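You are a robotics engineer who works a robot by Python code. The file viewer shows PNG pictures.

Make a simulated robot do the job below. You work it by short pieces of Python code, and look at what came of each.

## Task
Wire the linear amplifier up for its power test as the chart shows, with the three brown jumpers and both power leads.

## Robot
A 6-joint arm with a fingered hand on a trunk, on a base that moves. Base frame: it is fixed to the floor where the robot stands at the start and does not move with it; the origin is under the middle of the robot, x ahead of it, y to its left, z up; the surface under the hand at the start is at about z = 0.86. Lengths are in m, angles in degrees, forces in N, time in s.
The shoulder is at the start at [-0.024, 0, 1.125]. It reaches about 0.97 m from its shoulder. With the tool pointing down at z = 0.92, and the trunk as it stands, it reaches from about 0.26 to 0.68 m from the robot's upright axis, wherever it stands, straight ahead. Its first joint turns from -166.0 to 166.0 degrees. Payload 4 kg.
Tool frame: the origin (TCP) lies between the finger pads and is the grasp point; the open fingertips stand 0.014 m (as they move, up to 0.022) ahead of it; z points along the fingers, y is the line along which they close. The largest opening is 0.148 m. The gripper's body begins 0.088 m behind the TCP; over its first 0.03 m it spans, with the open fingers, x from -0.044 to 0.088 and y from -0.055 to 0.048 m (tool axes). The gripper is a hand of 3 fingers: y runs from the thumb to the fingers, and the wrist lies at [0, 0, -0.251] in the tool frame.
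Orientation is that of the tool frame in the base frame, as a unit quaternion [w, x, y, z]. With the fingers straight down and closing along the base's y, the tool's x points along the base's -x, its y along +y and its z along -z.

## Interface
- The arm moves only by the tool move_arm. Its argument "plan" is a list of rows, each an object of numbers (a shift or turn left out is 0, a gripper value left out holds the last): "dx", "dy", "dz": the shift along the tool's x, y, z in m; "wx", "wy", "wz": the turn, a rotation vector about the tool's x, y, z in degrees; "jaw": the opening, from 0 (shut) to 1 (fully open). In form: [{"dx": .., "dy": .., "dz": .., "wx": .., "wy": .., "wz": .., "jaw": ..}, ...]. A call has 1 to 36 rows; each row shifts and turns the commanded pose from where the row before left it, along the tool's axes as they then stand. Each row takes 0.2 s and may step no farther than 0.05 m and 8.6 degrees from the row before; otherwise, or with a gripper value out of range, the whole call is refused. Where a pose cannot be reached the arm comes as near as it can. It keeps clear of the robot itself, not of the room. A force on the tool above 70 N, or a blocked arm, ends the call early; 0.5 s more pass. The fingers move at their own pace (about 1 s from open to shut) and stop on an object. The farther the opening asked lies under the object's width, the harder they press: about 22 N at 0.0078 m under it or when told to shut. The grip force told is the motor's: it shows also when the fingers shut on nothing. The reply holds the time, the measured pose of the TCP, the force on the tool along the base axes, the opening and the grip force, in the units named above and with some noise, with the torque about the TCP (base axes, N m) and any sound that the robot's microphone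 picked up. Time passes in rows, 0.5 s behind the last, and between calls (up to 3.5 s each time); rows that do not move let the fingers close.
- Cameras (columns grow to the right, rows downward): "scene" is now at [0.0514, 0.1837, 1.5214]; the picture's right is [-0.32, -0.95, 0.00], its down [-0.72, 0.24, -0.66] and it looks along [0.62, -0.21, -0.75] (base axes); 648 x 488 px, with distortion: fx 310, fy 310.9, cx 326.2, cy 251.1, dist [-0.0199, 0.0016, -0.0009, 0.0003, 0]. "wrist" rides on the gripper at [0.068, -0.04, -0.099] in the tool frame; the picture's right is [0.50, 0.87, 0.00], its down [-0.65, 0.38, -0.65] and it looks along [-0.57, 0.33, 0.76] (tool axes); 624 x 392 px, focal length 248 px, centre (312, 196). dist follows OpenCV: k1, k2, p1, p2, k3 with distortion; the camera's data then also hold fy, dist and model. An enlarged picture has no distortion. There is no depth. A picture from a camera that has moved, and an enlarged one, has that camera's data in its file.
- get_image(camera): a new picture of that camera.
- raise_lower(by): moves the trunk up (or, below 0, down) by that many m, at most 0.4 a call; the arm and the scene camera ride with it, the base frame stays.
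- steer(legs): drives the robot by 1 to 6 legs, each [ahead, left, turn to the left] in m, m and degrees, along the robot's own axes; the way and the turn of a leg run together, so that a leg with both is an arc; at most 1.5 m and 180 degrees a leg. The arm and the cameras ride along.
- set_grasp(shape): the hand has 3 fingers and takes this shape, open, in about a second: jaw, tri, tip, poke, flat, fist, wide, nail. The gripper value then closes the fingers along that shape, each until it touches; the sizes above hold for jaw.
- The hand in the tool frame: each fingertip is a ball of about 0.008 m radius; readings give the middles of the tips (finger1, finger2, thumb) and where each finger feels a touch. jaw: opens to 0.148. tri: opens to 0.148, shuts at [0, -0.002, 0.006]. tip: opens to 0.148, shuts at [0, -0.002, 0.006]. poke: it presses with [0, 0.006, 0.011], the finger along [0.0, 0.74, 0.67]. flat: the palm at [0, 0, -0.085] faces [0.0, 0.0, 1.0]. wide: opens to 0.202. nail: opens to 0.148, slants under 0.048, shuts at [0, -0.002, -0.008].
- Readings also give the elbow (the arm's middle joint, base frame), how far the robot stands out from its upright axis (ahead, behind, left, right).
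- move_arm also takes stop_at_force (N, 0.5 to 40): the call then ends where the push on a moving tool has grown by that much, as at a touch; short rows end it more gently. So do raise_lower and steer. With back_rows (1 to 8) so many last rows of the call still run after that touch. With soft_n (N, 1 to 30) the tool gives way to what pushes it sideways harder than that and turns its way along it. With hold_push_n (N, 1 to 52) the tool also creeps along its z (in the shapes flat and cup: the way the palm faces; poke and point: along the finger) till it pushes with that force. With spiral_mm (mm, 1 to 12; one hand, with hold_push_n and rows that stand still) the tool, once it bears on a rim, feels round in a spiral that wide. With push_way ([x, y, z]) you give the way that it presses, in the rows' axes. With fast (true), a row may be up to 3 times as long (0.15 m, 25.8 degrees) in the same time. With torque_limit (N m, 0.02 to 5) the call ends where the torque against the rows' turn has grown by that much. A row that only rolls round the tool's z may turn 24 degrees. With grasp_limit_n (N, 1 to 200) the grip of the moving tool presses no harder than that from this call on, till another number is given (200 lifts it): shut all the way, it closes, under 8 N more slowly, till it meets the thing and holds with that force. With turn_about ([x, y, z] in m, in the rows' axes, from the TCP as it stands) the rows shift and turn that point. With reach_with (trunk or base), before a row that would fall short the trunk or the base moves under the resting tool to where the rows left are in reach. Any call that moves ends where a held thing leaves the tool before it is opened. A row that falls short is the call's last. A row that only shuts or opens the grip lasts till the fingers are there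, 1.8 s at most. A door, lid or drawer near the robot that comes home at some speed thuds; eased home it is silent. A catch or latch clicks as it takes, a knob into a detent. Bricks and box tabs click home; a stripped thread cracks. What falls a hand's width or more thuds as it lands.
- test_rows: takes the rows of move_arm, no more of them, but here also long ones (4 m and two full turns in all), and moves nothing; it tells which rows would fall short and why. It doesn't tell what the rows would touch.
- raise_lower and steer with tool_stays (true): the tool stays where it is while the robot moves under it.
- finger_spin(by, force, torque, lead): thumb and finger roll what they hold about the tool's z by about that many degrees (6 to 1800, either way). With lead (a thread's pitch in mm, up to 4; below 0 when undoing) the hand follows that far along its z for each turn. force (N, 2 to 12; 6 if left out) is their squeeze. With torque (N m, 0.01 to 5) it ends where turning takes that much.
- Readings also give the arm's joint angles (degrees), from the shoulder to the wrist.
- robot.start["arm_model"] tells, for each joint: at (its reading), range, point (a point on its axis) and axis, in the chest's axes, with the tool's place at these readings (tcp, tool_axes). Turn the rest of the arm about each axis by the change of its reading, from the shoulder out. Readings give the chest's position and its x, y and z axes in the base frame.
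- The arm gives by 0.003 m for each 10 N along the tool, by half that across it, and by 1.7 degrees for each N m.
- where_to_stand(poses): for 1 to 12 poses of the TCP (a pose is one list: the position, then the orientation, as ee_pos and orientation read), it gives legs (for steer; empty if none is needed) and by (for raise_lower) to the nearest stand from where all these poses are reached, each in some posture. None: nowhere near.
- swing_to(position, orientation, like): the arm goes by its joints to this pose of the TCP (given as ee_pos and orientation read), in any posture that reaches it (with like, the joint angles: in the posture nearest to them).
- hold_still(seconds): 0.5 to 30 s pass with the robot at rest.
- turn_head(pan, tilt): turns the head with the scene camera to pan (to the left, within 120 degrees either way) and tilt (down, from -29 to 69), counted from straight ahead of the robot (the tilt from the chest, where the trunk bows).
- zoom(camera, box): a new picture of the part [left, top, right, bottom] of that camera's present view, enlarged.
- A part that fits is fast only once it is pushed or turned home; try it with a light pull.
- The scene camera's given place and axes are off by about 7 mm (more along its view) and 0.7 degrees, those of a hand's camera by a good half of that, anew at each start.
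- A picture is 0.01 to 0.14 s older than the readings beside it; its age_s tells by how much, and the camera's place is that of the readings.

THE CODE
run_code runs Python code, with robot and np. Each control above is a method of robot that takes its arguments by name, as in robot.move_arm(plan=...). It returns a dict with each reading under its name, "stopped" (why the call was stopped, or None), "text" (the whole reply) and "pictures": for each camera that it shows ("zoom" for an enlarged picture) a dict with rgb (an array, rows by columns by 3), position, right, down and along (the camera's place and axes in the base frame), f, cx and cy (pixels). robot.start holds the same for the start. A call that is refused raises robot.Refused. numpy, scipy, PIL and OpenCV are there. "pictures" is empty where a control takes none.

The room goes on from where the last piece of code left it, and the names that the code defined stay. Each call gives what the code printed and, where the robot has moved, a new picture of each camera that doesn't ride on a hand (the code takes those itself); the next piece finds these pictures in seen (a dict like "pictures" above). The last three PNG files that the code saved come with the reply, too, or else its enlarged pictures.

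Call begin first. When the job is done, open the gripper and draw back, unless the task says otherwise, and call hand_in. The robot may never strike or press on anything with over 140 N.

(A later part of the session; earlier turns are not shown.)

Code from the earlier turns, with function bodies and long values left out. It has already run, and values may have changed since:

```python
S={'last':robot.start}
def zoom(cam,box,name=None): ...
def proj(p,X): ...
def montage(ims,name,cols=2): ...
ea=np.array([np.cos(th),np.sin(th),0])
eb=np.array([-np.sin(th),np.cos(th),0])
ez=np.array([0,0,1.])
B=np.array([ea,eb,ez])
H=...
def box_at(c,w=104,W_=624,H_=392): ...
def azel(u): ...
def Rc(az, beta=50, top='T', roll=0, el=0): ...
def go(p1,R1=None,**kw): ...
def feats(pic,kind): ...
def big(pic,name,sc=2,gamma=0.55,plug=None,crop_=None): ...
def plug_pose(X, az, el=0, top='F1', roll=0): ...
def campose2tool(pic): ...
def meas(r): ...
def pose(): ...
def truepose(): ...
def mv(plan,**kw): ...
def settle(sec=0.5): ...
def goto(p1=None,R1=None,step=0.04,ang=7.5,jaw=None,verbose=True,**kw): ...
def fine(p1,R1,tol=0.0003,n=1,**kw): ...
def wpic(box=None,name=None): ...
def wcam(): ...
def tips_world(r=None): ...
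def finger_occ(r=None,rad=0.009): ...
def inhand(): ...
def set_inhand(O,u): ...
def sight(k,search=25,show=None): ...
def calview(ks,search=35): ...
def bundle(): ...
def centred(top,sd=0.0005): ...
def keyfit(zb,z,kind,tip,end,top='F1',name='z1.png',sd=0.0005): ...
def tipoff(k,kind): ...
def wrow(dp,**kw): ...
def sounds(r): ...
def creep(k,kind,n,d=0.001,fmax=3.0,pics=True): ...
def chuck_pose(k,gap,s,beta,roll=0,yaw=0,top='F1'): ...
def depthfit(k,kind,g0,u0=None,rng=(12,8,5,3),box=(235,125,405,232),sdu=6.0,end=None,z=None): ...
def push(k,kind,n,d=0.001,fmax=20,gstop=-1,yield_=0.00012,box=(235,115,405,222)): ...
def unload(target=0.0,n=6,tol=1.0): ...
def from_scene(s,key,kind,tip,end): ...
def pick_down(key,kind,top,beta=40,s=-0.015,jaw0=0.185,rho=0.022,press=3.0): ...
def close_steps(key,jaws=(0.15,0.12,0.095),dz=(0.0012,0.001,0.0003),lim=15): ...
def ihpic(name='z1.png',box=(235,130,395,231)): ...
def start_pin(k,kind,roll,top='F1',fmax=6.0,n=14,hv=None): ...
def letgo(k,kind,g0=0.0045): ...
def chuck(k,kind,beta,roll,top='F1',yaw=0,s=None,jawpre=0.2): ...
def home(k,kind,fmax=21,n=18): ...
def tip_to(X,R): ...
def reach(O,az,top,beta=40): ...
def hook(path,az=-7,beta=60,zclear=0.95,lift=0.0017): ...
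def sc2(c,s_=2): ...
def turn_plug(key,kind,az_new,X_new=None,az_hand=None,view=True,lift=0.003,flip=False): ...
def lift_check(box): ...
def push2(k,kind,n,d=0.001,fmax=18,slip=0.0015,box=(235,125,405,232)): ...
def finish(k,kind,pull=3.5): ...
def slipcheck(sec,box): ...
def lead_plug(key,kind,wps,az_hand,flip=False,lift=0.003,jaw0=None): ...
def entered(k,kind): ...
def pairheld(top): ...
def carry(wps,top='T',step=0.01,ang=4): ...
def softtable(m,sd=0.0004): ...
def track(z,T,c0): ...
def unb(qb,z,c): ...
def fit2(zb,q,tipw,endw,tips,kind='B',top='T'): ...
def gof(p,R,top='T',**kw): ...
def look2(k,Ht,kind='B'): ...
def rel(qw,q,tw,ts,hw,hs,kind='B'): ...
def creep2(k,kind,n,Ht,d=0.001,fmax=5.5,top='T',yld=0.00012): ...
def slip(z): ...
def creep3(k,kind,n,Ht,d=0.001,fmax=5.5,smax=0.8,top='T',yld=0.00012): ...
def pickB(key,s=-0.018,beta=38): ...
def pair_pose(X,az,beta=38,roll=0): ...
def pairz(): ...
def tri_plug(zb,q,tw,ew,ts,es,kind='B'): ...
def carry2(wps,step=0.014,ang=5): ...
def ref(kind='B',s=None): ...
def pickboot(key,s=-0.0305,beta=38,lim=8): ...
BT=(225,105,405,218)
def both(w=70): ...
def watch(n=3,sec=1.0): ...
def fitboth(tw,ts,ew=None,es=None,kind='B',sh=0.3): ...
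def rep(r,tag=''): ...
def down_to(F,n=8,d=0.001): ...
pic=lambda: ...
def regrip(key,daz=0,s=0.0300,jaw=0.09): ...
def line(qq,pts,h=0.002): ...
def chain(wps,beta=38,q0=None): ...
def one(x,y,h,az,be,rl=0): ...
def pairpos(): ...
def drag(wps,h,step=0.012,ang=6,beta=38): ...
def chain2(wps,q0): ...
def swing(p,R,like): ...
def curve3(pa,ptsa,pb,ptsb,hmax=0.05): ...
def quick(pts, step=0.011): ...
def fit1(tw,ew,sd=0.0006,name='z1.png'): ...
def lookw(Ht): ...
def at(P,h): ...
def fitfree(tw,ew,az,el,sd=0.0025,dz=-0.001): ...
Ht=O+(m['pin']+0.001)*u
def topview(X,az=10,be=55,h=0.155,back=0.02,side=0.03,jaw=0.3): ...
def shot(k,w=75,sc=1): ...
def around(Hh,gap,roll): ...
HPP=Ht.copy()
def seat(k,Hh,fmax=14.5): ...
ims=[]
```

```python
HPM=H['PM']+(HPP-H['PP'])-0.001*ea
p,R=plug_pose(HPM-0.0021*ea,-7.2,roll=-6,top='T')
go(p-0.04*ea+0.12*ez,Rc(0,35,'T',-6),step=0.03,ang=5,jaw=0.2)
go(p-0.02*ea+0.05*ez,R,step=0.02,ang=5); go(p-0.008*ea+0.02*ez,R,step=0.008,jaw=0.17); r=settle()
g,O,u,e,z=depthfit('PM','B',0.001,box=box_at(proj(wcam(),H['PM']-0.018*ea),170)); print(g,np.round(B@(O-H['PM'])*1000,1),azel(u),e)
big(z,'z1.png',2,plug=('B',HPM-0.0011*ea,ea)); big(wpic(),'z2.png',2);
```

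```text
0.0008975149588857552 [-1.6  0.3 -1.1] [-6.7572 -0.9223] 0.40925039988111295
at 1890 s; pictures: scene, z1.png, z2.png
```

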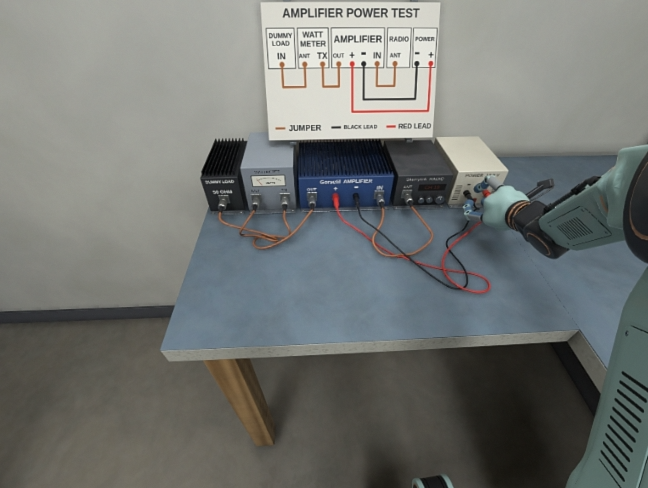

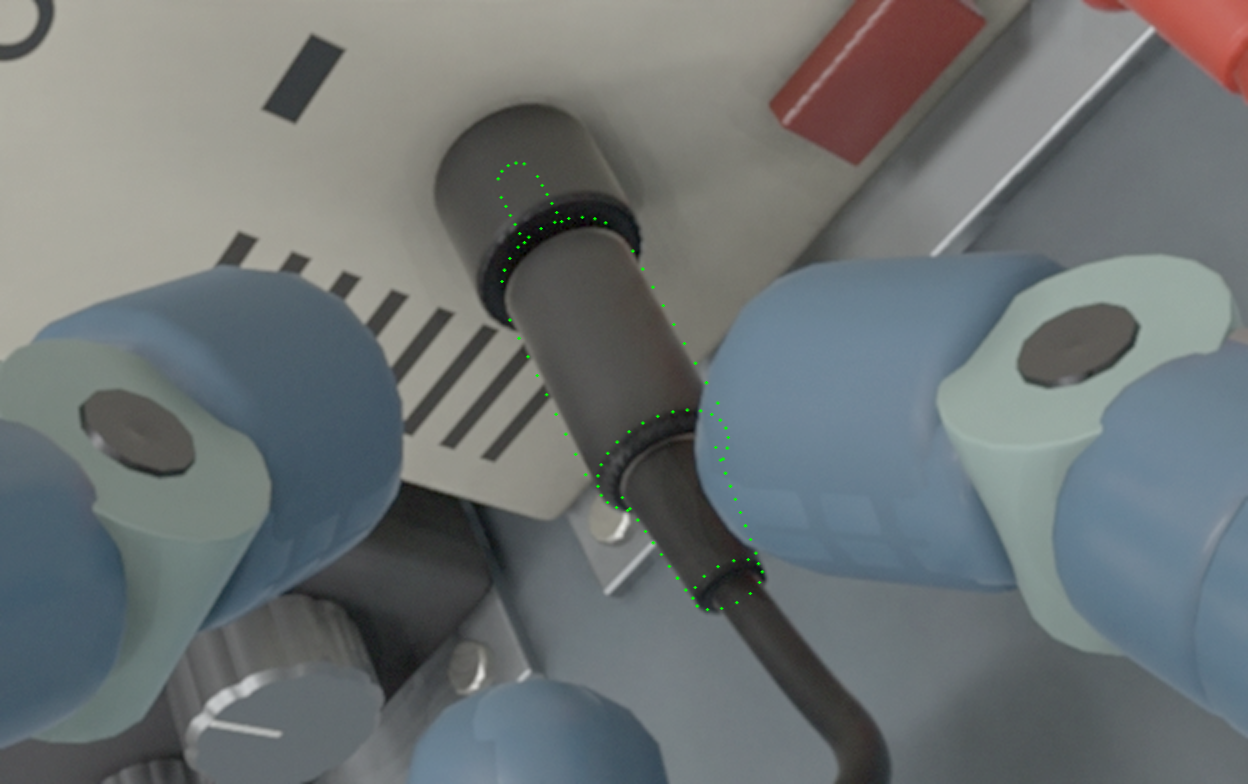

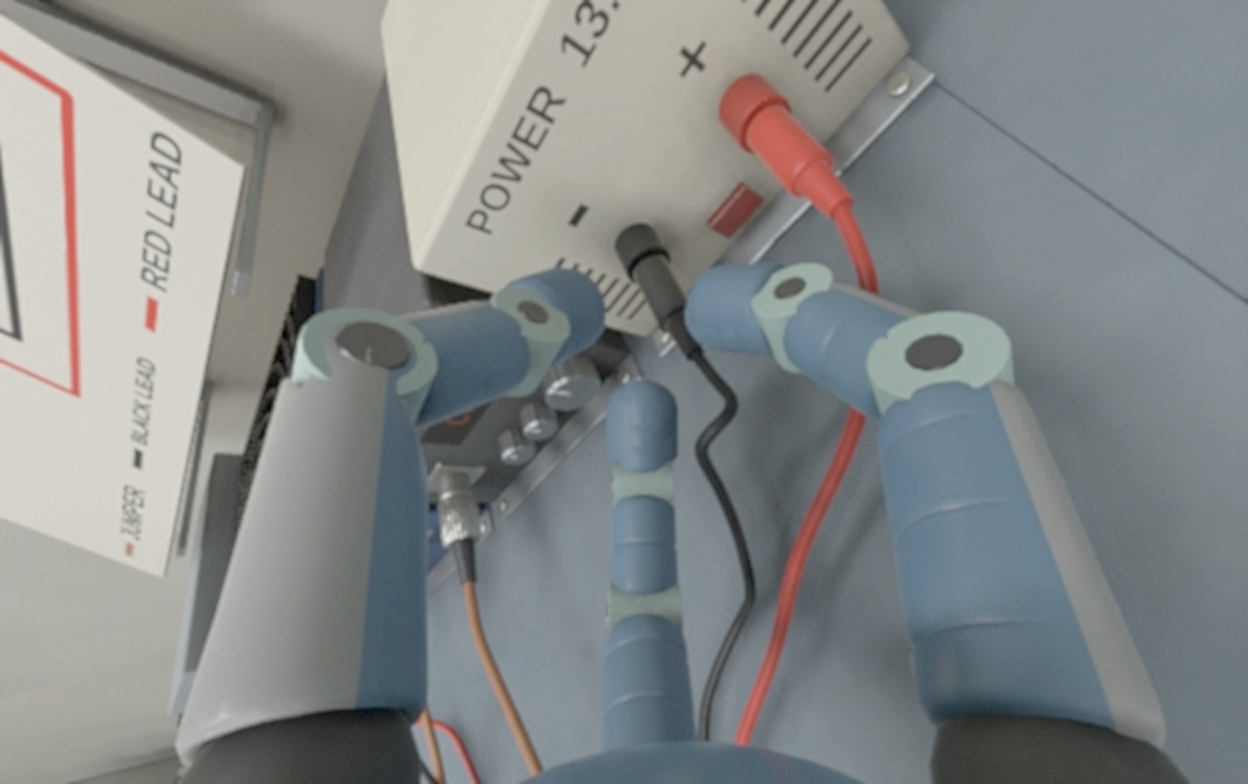

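```python
HPM=HPM-0.0004*ez+0.0003*eb
p,R=plug_pose(HPM-0.0021*ea,-7.2,roll=-10,top='T')
r=fine(p,R,step=0.003,ang=2,jaw=0.14,stop_at_force=2.5); rep(r); z=wpic(list(BT)); big(z,'z1.png',2); big(wpic(),'z2.png',2)
if not r['stopped'] and np.linalg.norm(r['mean force'])<1.3: seat('PM',HPM,fmax=13)
```

```text
34.1 g 0.0 w 0.0205 F [-0.02, 0.04, 0.41] [[16.1, 8.7, 6.4], [-16.4, 9.2, 5.6], [0.2, -18.3, 6.3]] [] 
 37.4 g 6.2 w 0.0 F [-0.22, -0.15, 1.47] [[8.3, 4.7, 6.3], [-7.7, 4.6, 6.2], [0.2, -8.2, 6.5]] [[3.7, 2.2, 7.2], [-3.0, 3.3, 5.8], [-0.4, -3.4, 9.7]] 
tip [11.9  0.2  0. ] F [-2.  -0.2  1.6] g 8.6 [1, 1, 1] slip [0.1 0.2] 0.99 [] 
tip [11.9 -0.   0. ] F [-4.   0.2  1.6] g 9.4 [1, 1, 1] slip [0.3 0.3] 0.99 [] 
tip [12.  -0.3  1.9] F [-6.7  0.4  1. ] g 9.4 [1, 1, 1] slip [0.6 0.6] 0.99 [] 
tip [12.4  0.4  1.9] F [-7.6  0.2  1.5] g 9.5 [1, 1, 1] slip [0.7 0.6] 0.99 [] 
tip [12.9  0.2  1.3] F [-8.5  0.9  0.9] g 8.9 [1, 1, 1] slip [0.8 0.7] 0.99 [] 
tip [13.   0.2  1.6] F [-10.6   1.2   0.8] g 8.6 [1, 1, 1] slip [0.9 0.8] 0.98 [] 
tip [14.5  0.7  2.9] F [-13.2   0.5   0.6] g 9.6 [1, 1, 1] slip [1.2 0.9] 0.98 []
at 1902 s; pictures: scene, z1.png, z2.png, m1.png
```

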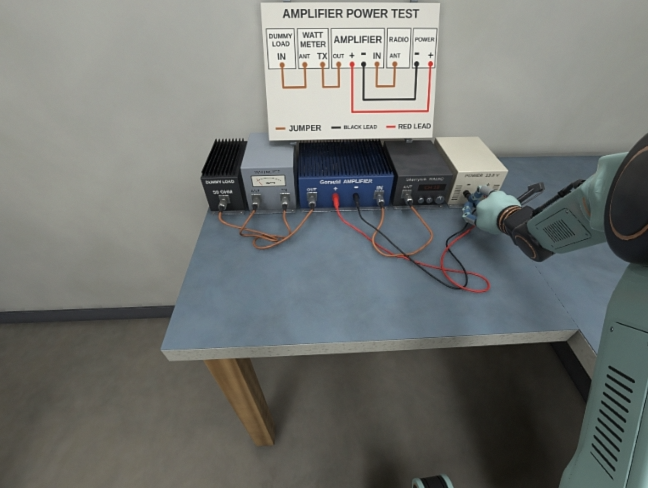

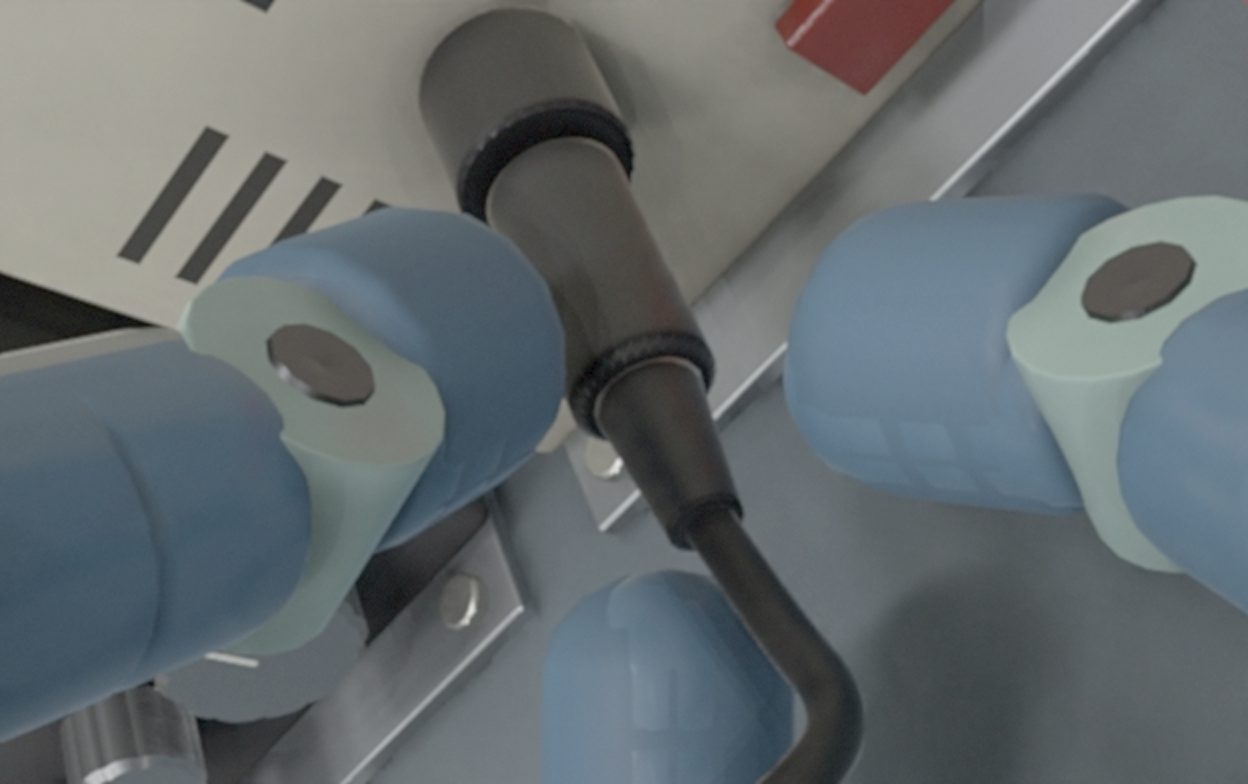

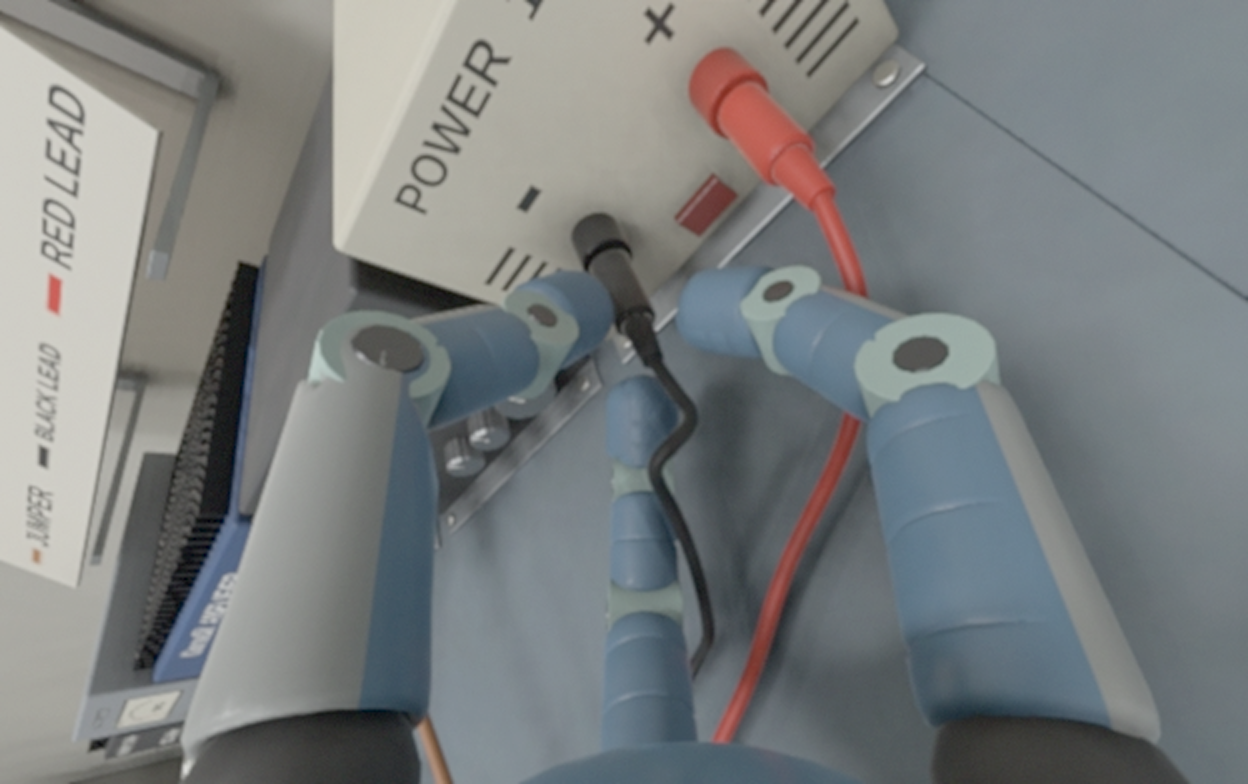

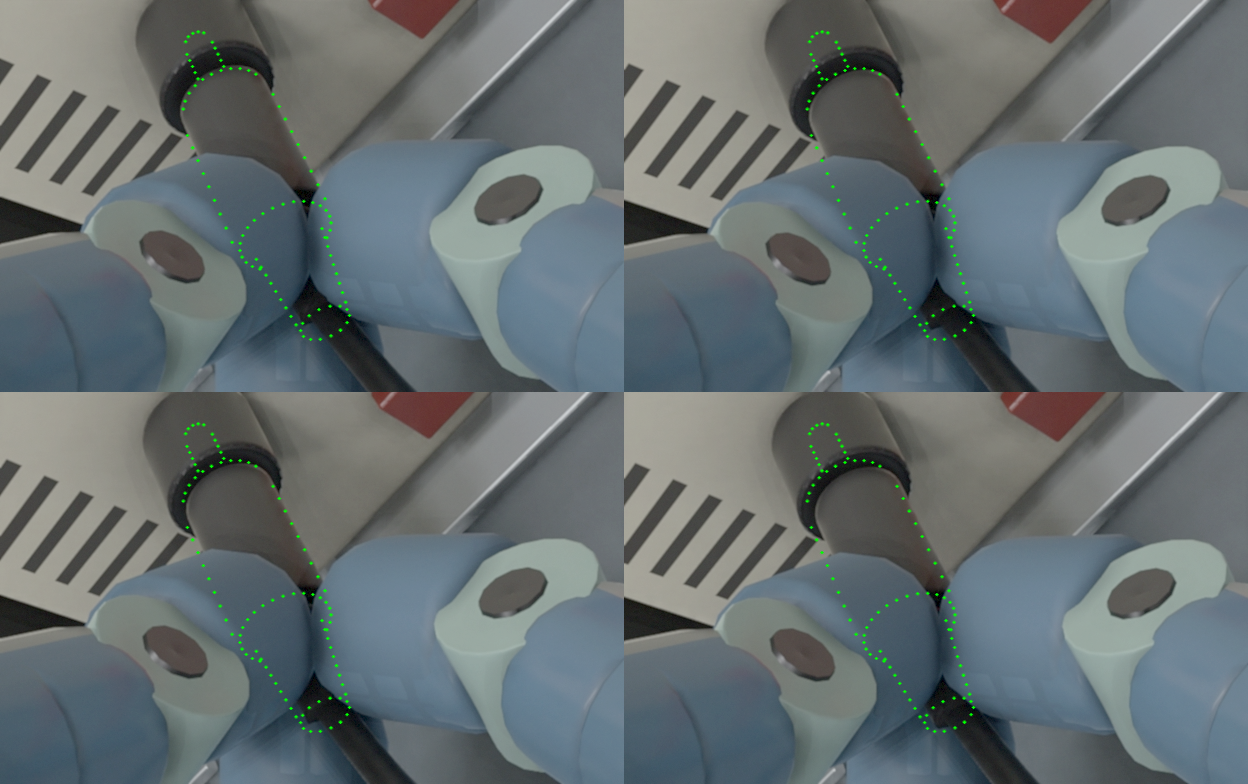

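```python
unload(0)
r=mv([{'jaw':0.1},{'jaw':0.15},{}],grasp_limit_n=15)
r=goto(pose()[0]-0.008*ea+0.022*ez,step=0.003,jaw=0.17,verbose=False,stop_at_force=3); r=settle(); rep(r); big(wpic(),'z2.png',2)
r=go(pose()[0]-0.012*ea+0.03*ez,step=0.008); r=go(pose()[0]-0.02*ea+0.07*ez,step=0.015,jaw=0.28)
ims=[]
for k,az in (('PP',6),('PM',10)):
    p,R=topview(H[k],az=az,be=52,h=0.165,side=0.005,back=0.008); r=go(p,R,step=0.02,ang=5); r=settle(); ims.append(shot(k,80))
montage(ims,'m1.png')
```

```text
unload F [-0.7  0.3  0.2] front [-2.6 -0.   0.8]
 55.1 g 0.1 w 0.0252 F [-0.03, 0.29, 0.01] [[17.0, 9.7, 6.0], [-18.0, 11.1, 6.3], [-0.2, -20.4, 6.3]] []
at 1916 s; pictures: scene, z2.png, m1.png
```

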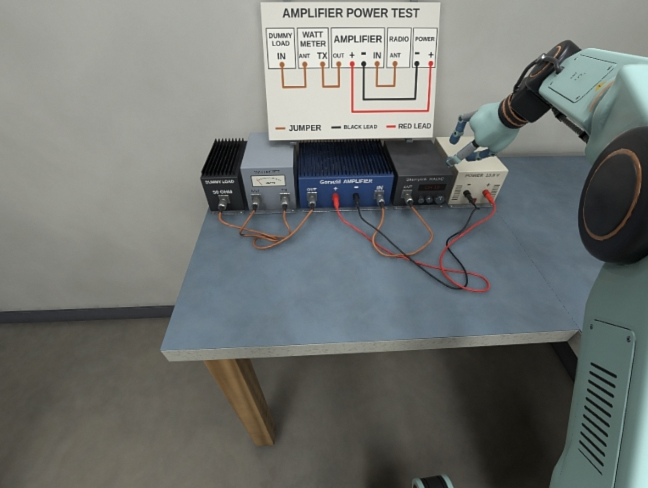

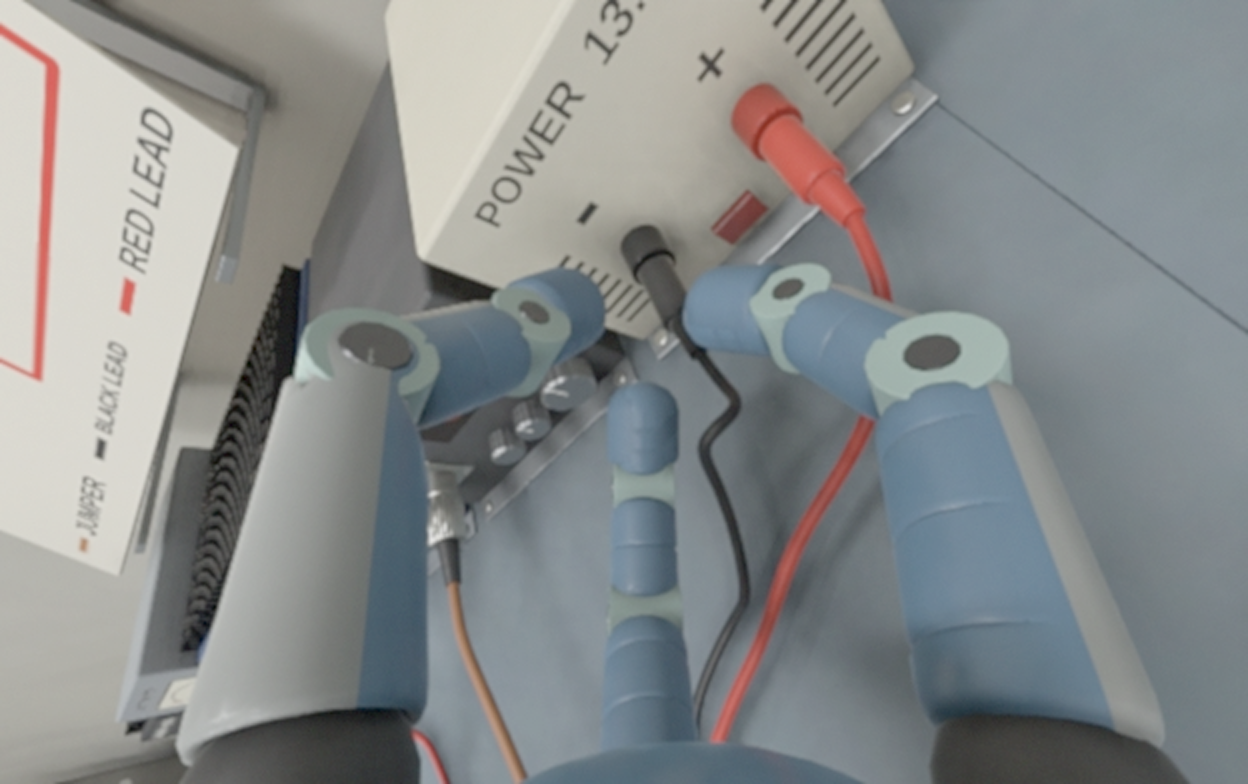

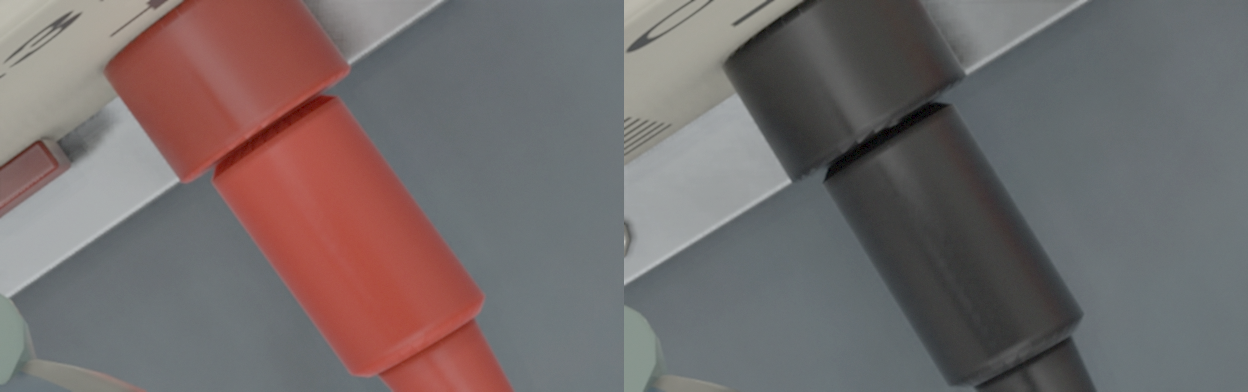

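```python
r=go([0.50,-0.30,1.06],Rc(15,42,'T'),step=0.03); r=go([0.42,-0.36,1.08],Rc(10,42,'T'),step=0.03,jaw=1.0); r=settle(3.0); print(r['joint angles'],r['width'],r['mean force'])
a=zoom('scene',[190,0,510,300]); big(a,'z1.png',2)
b=zoom('scene',[200,175,340,265]); big(b,'z2.png',2)
c=zoom('scene',[320,160,520,305]); big(c,'z3.png',2);
```

```text
[62.4, 9.1, 0.0, 92.1, -118.0, -68.0, -92.7] 0.1473 [0.12, 0.09, -0.02]
at 1922 s; pictures: scene, z1.png, z2.png, z3.png
```

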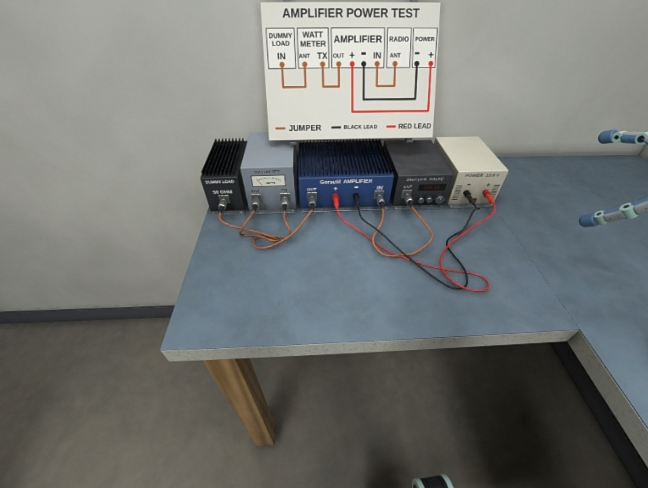

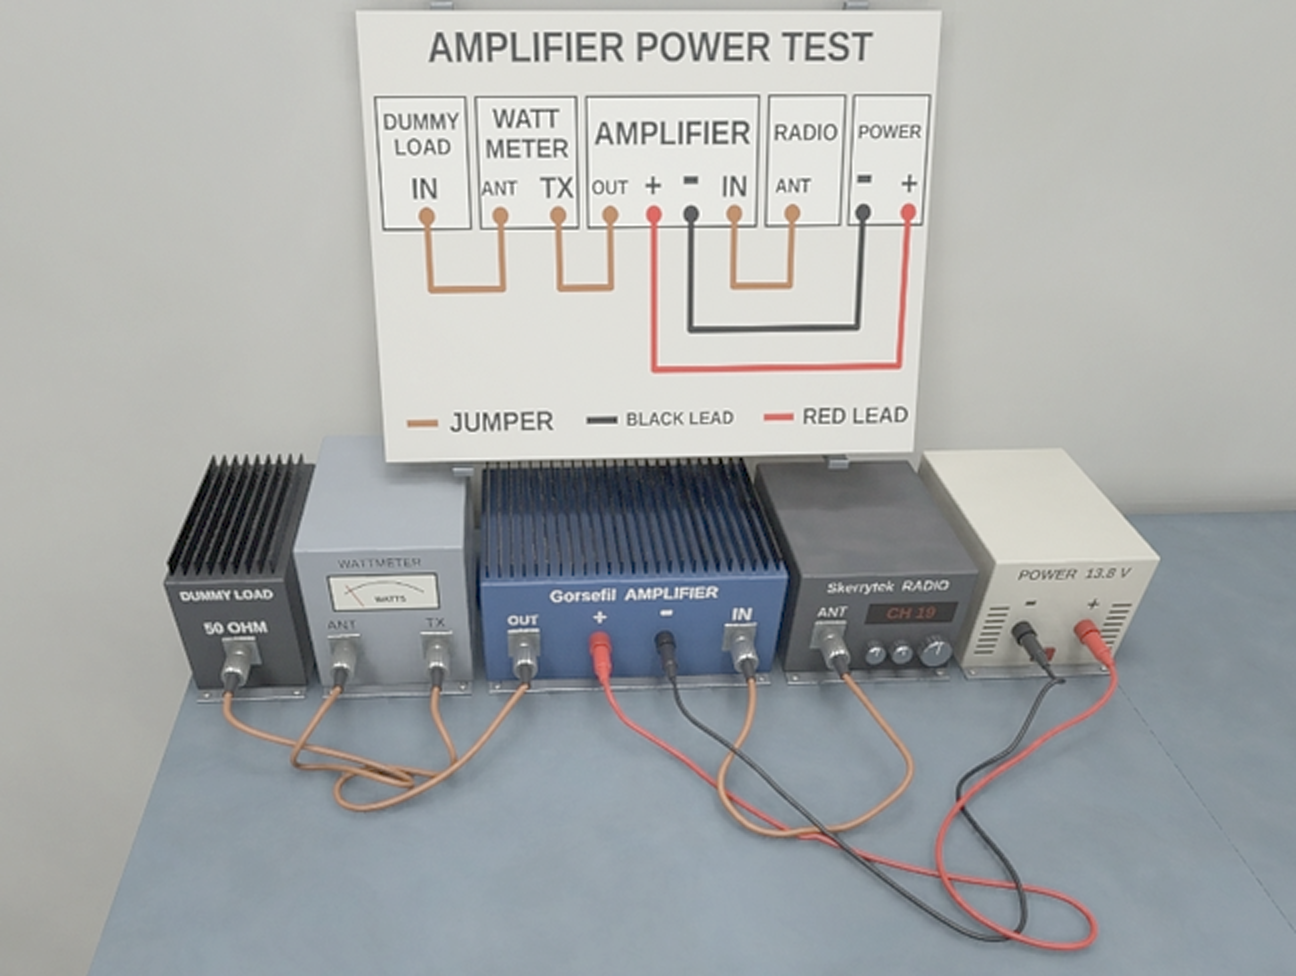

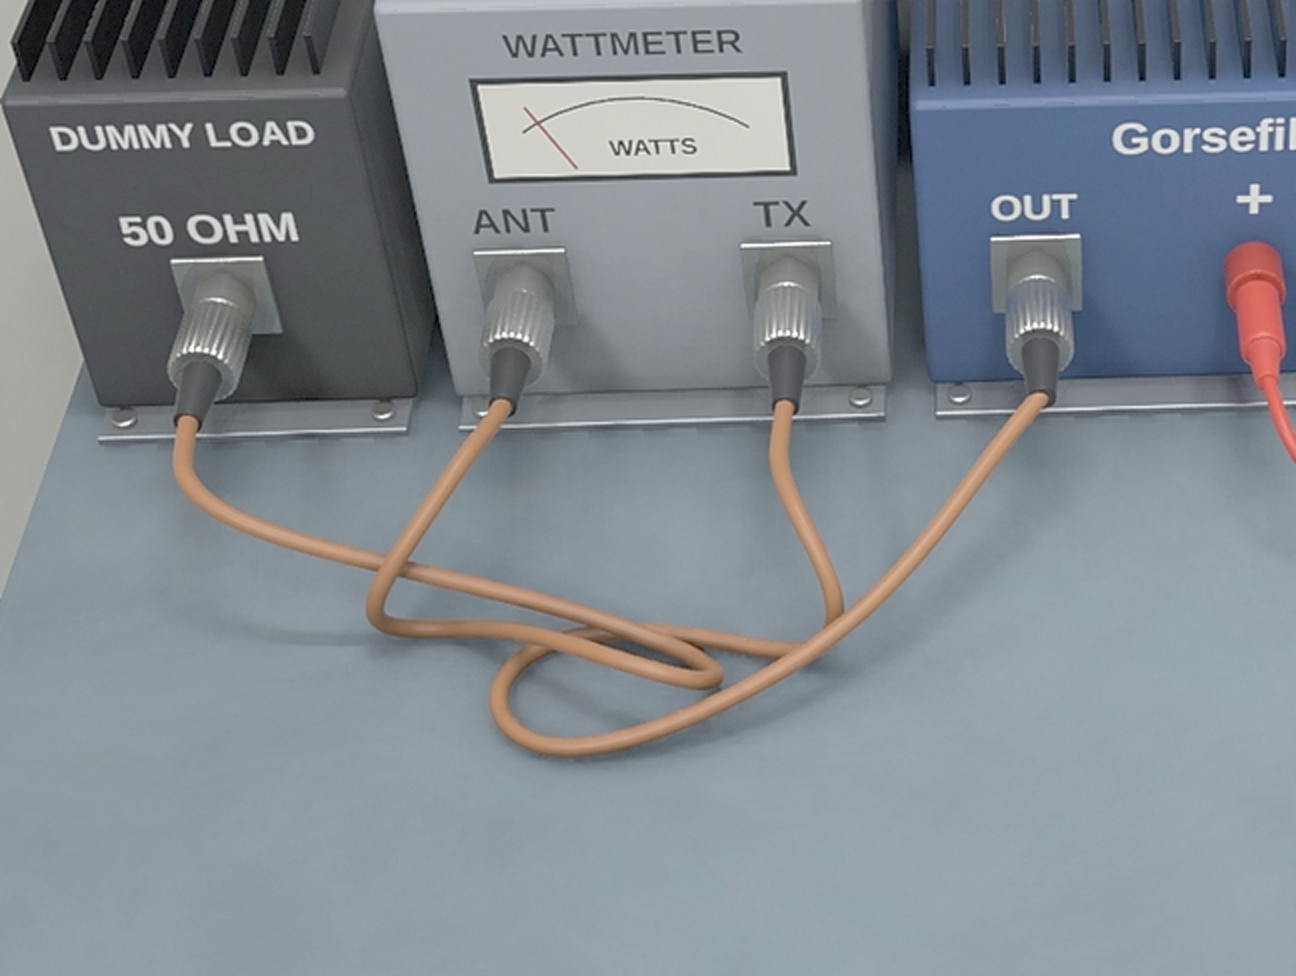

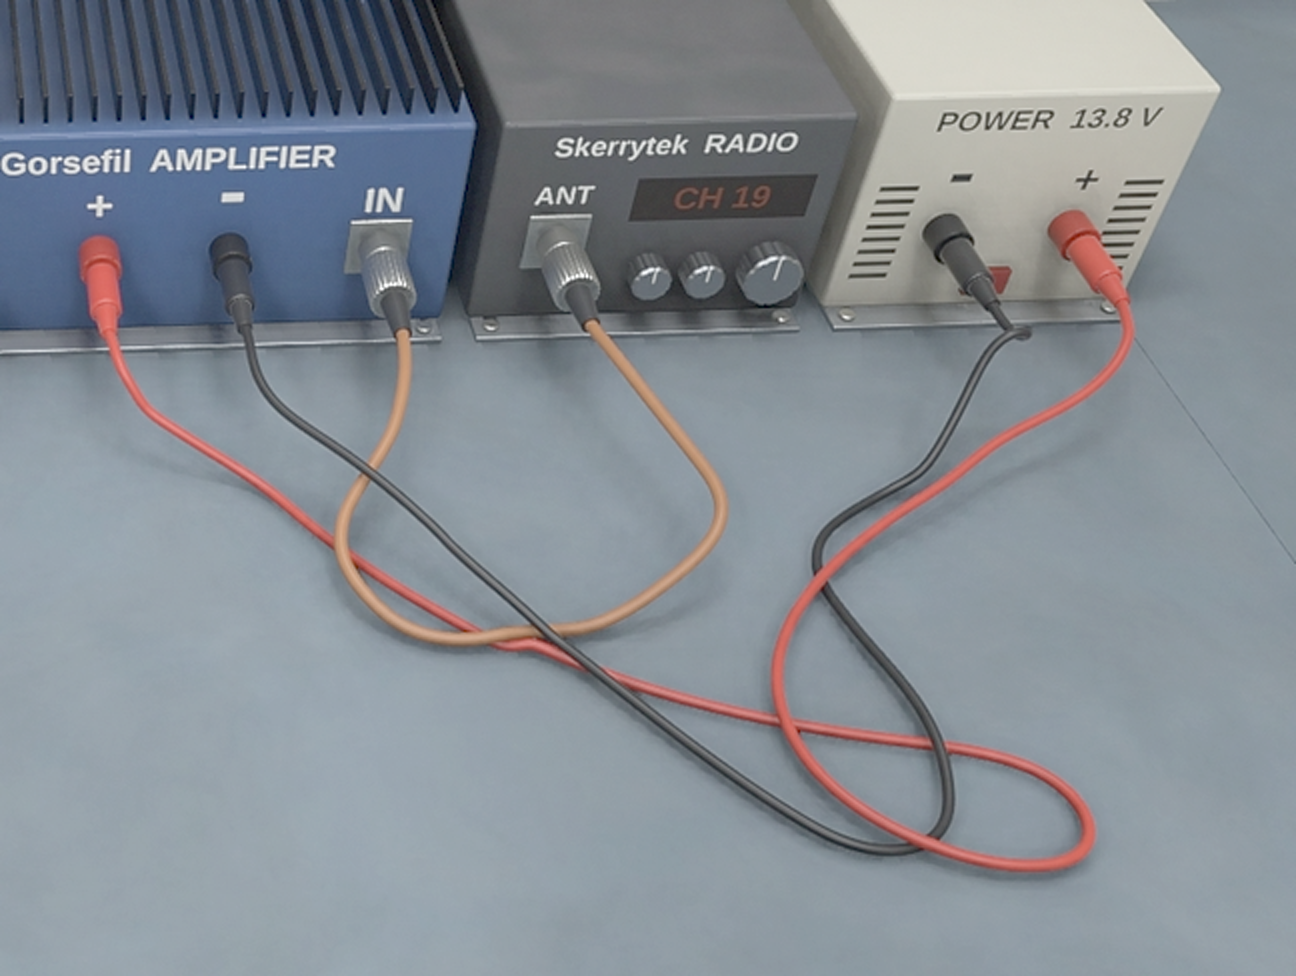

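Request:
hand_in()

```text
Handed in.
```

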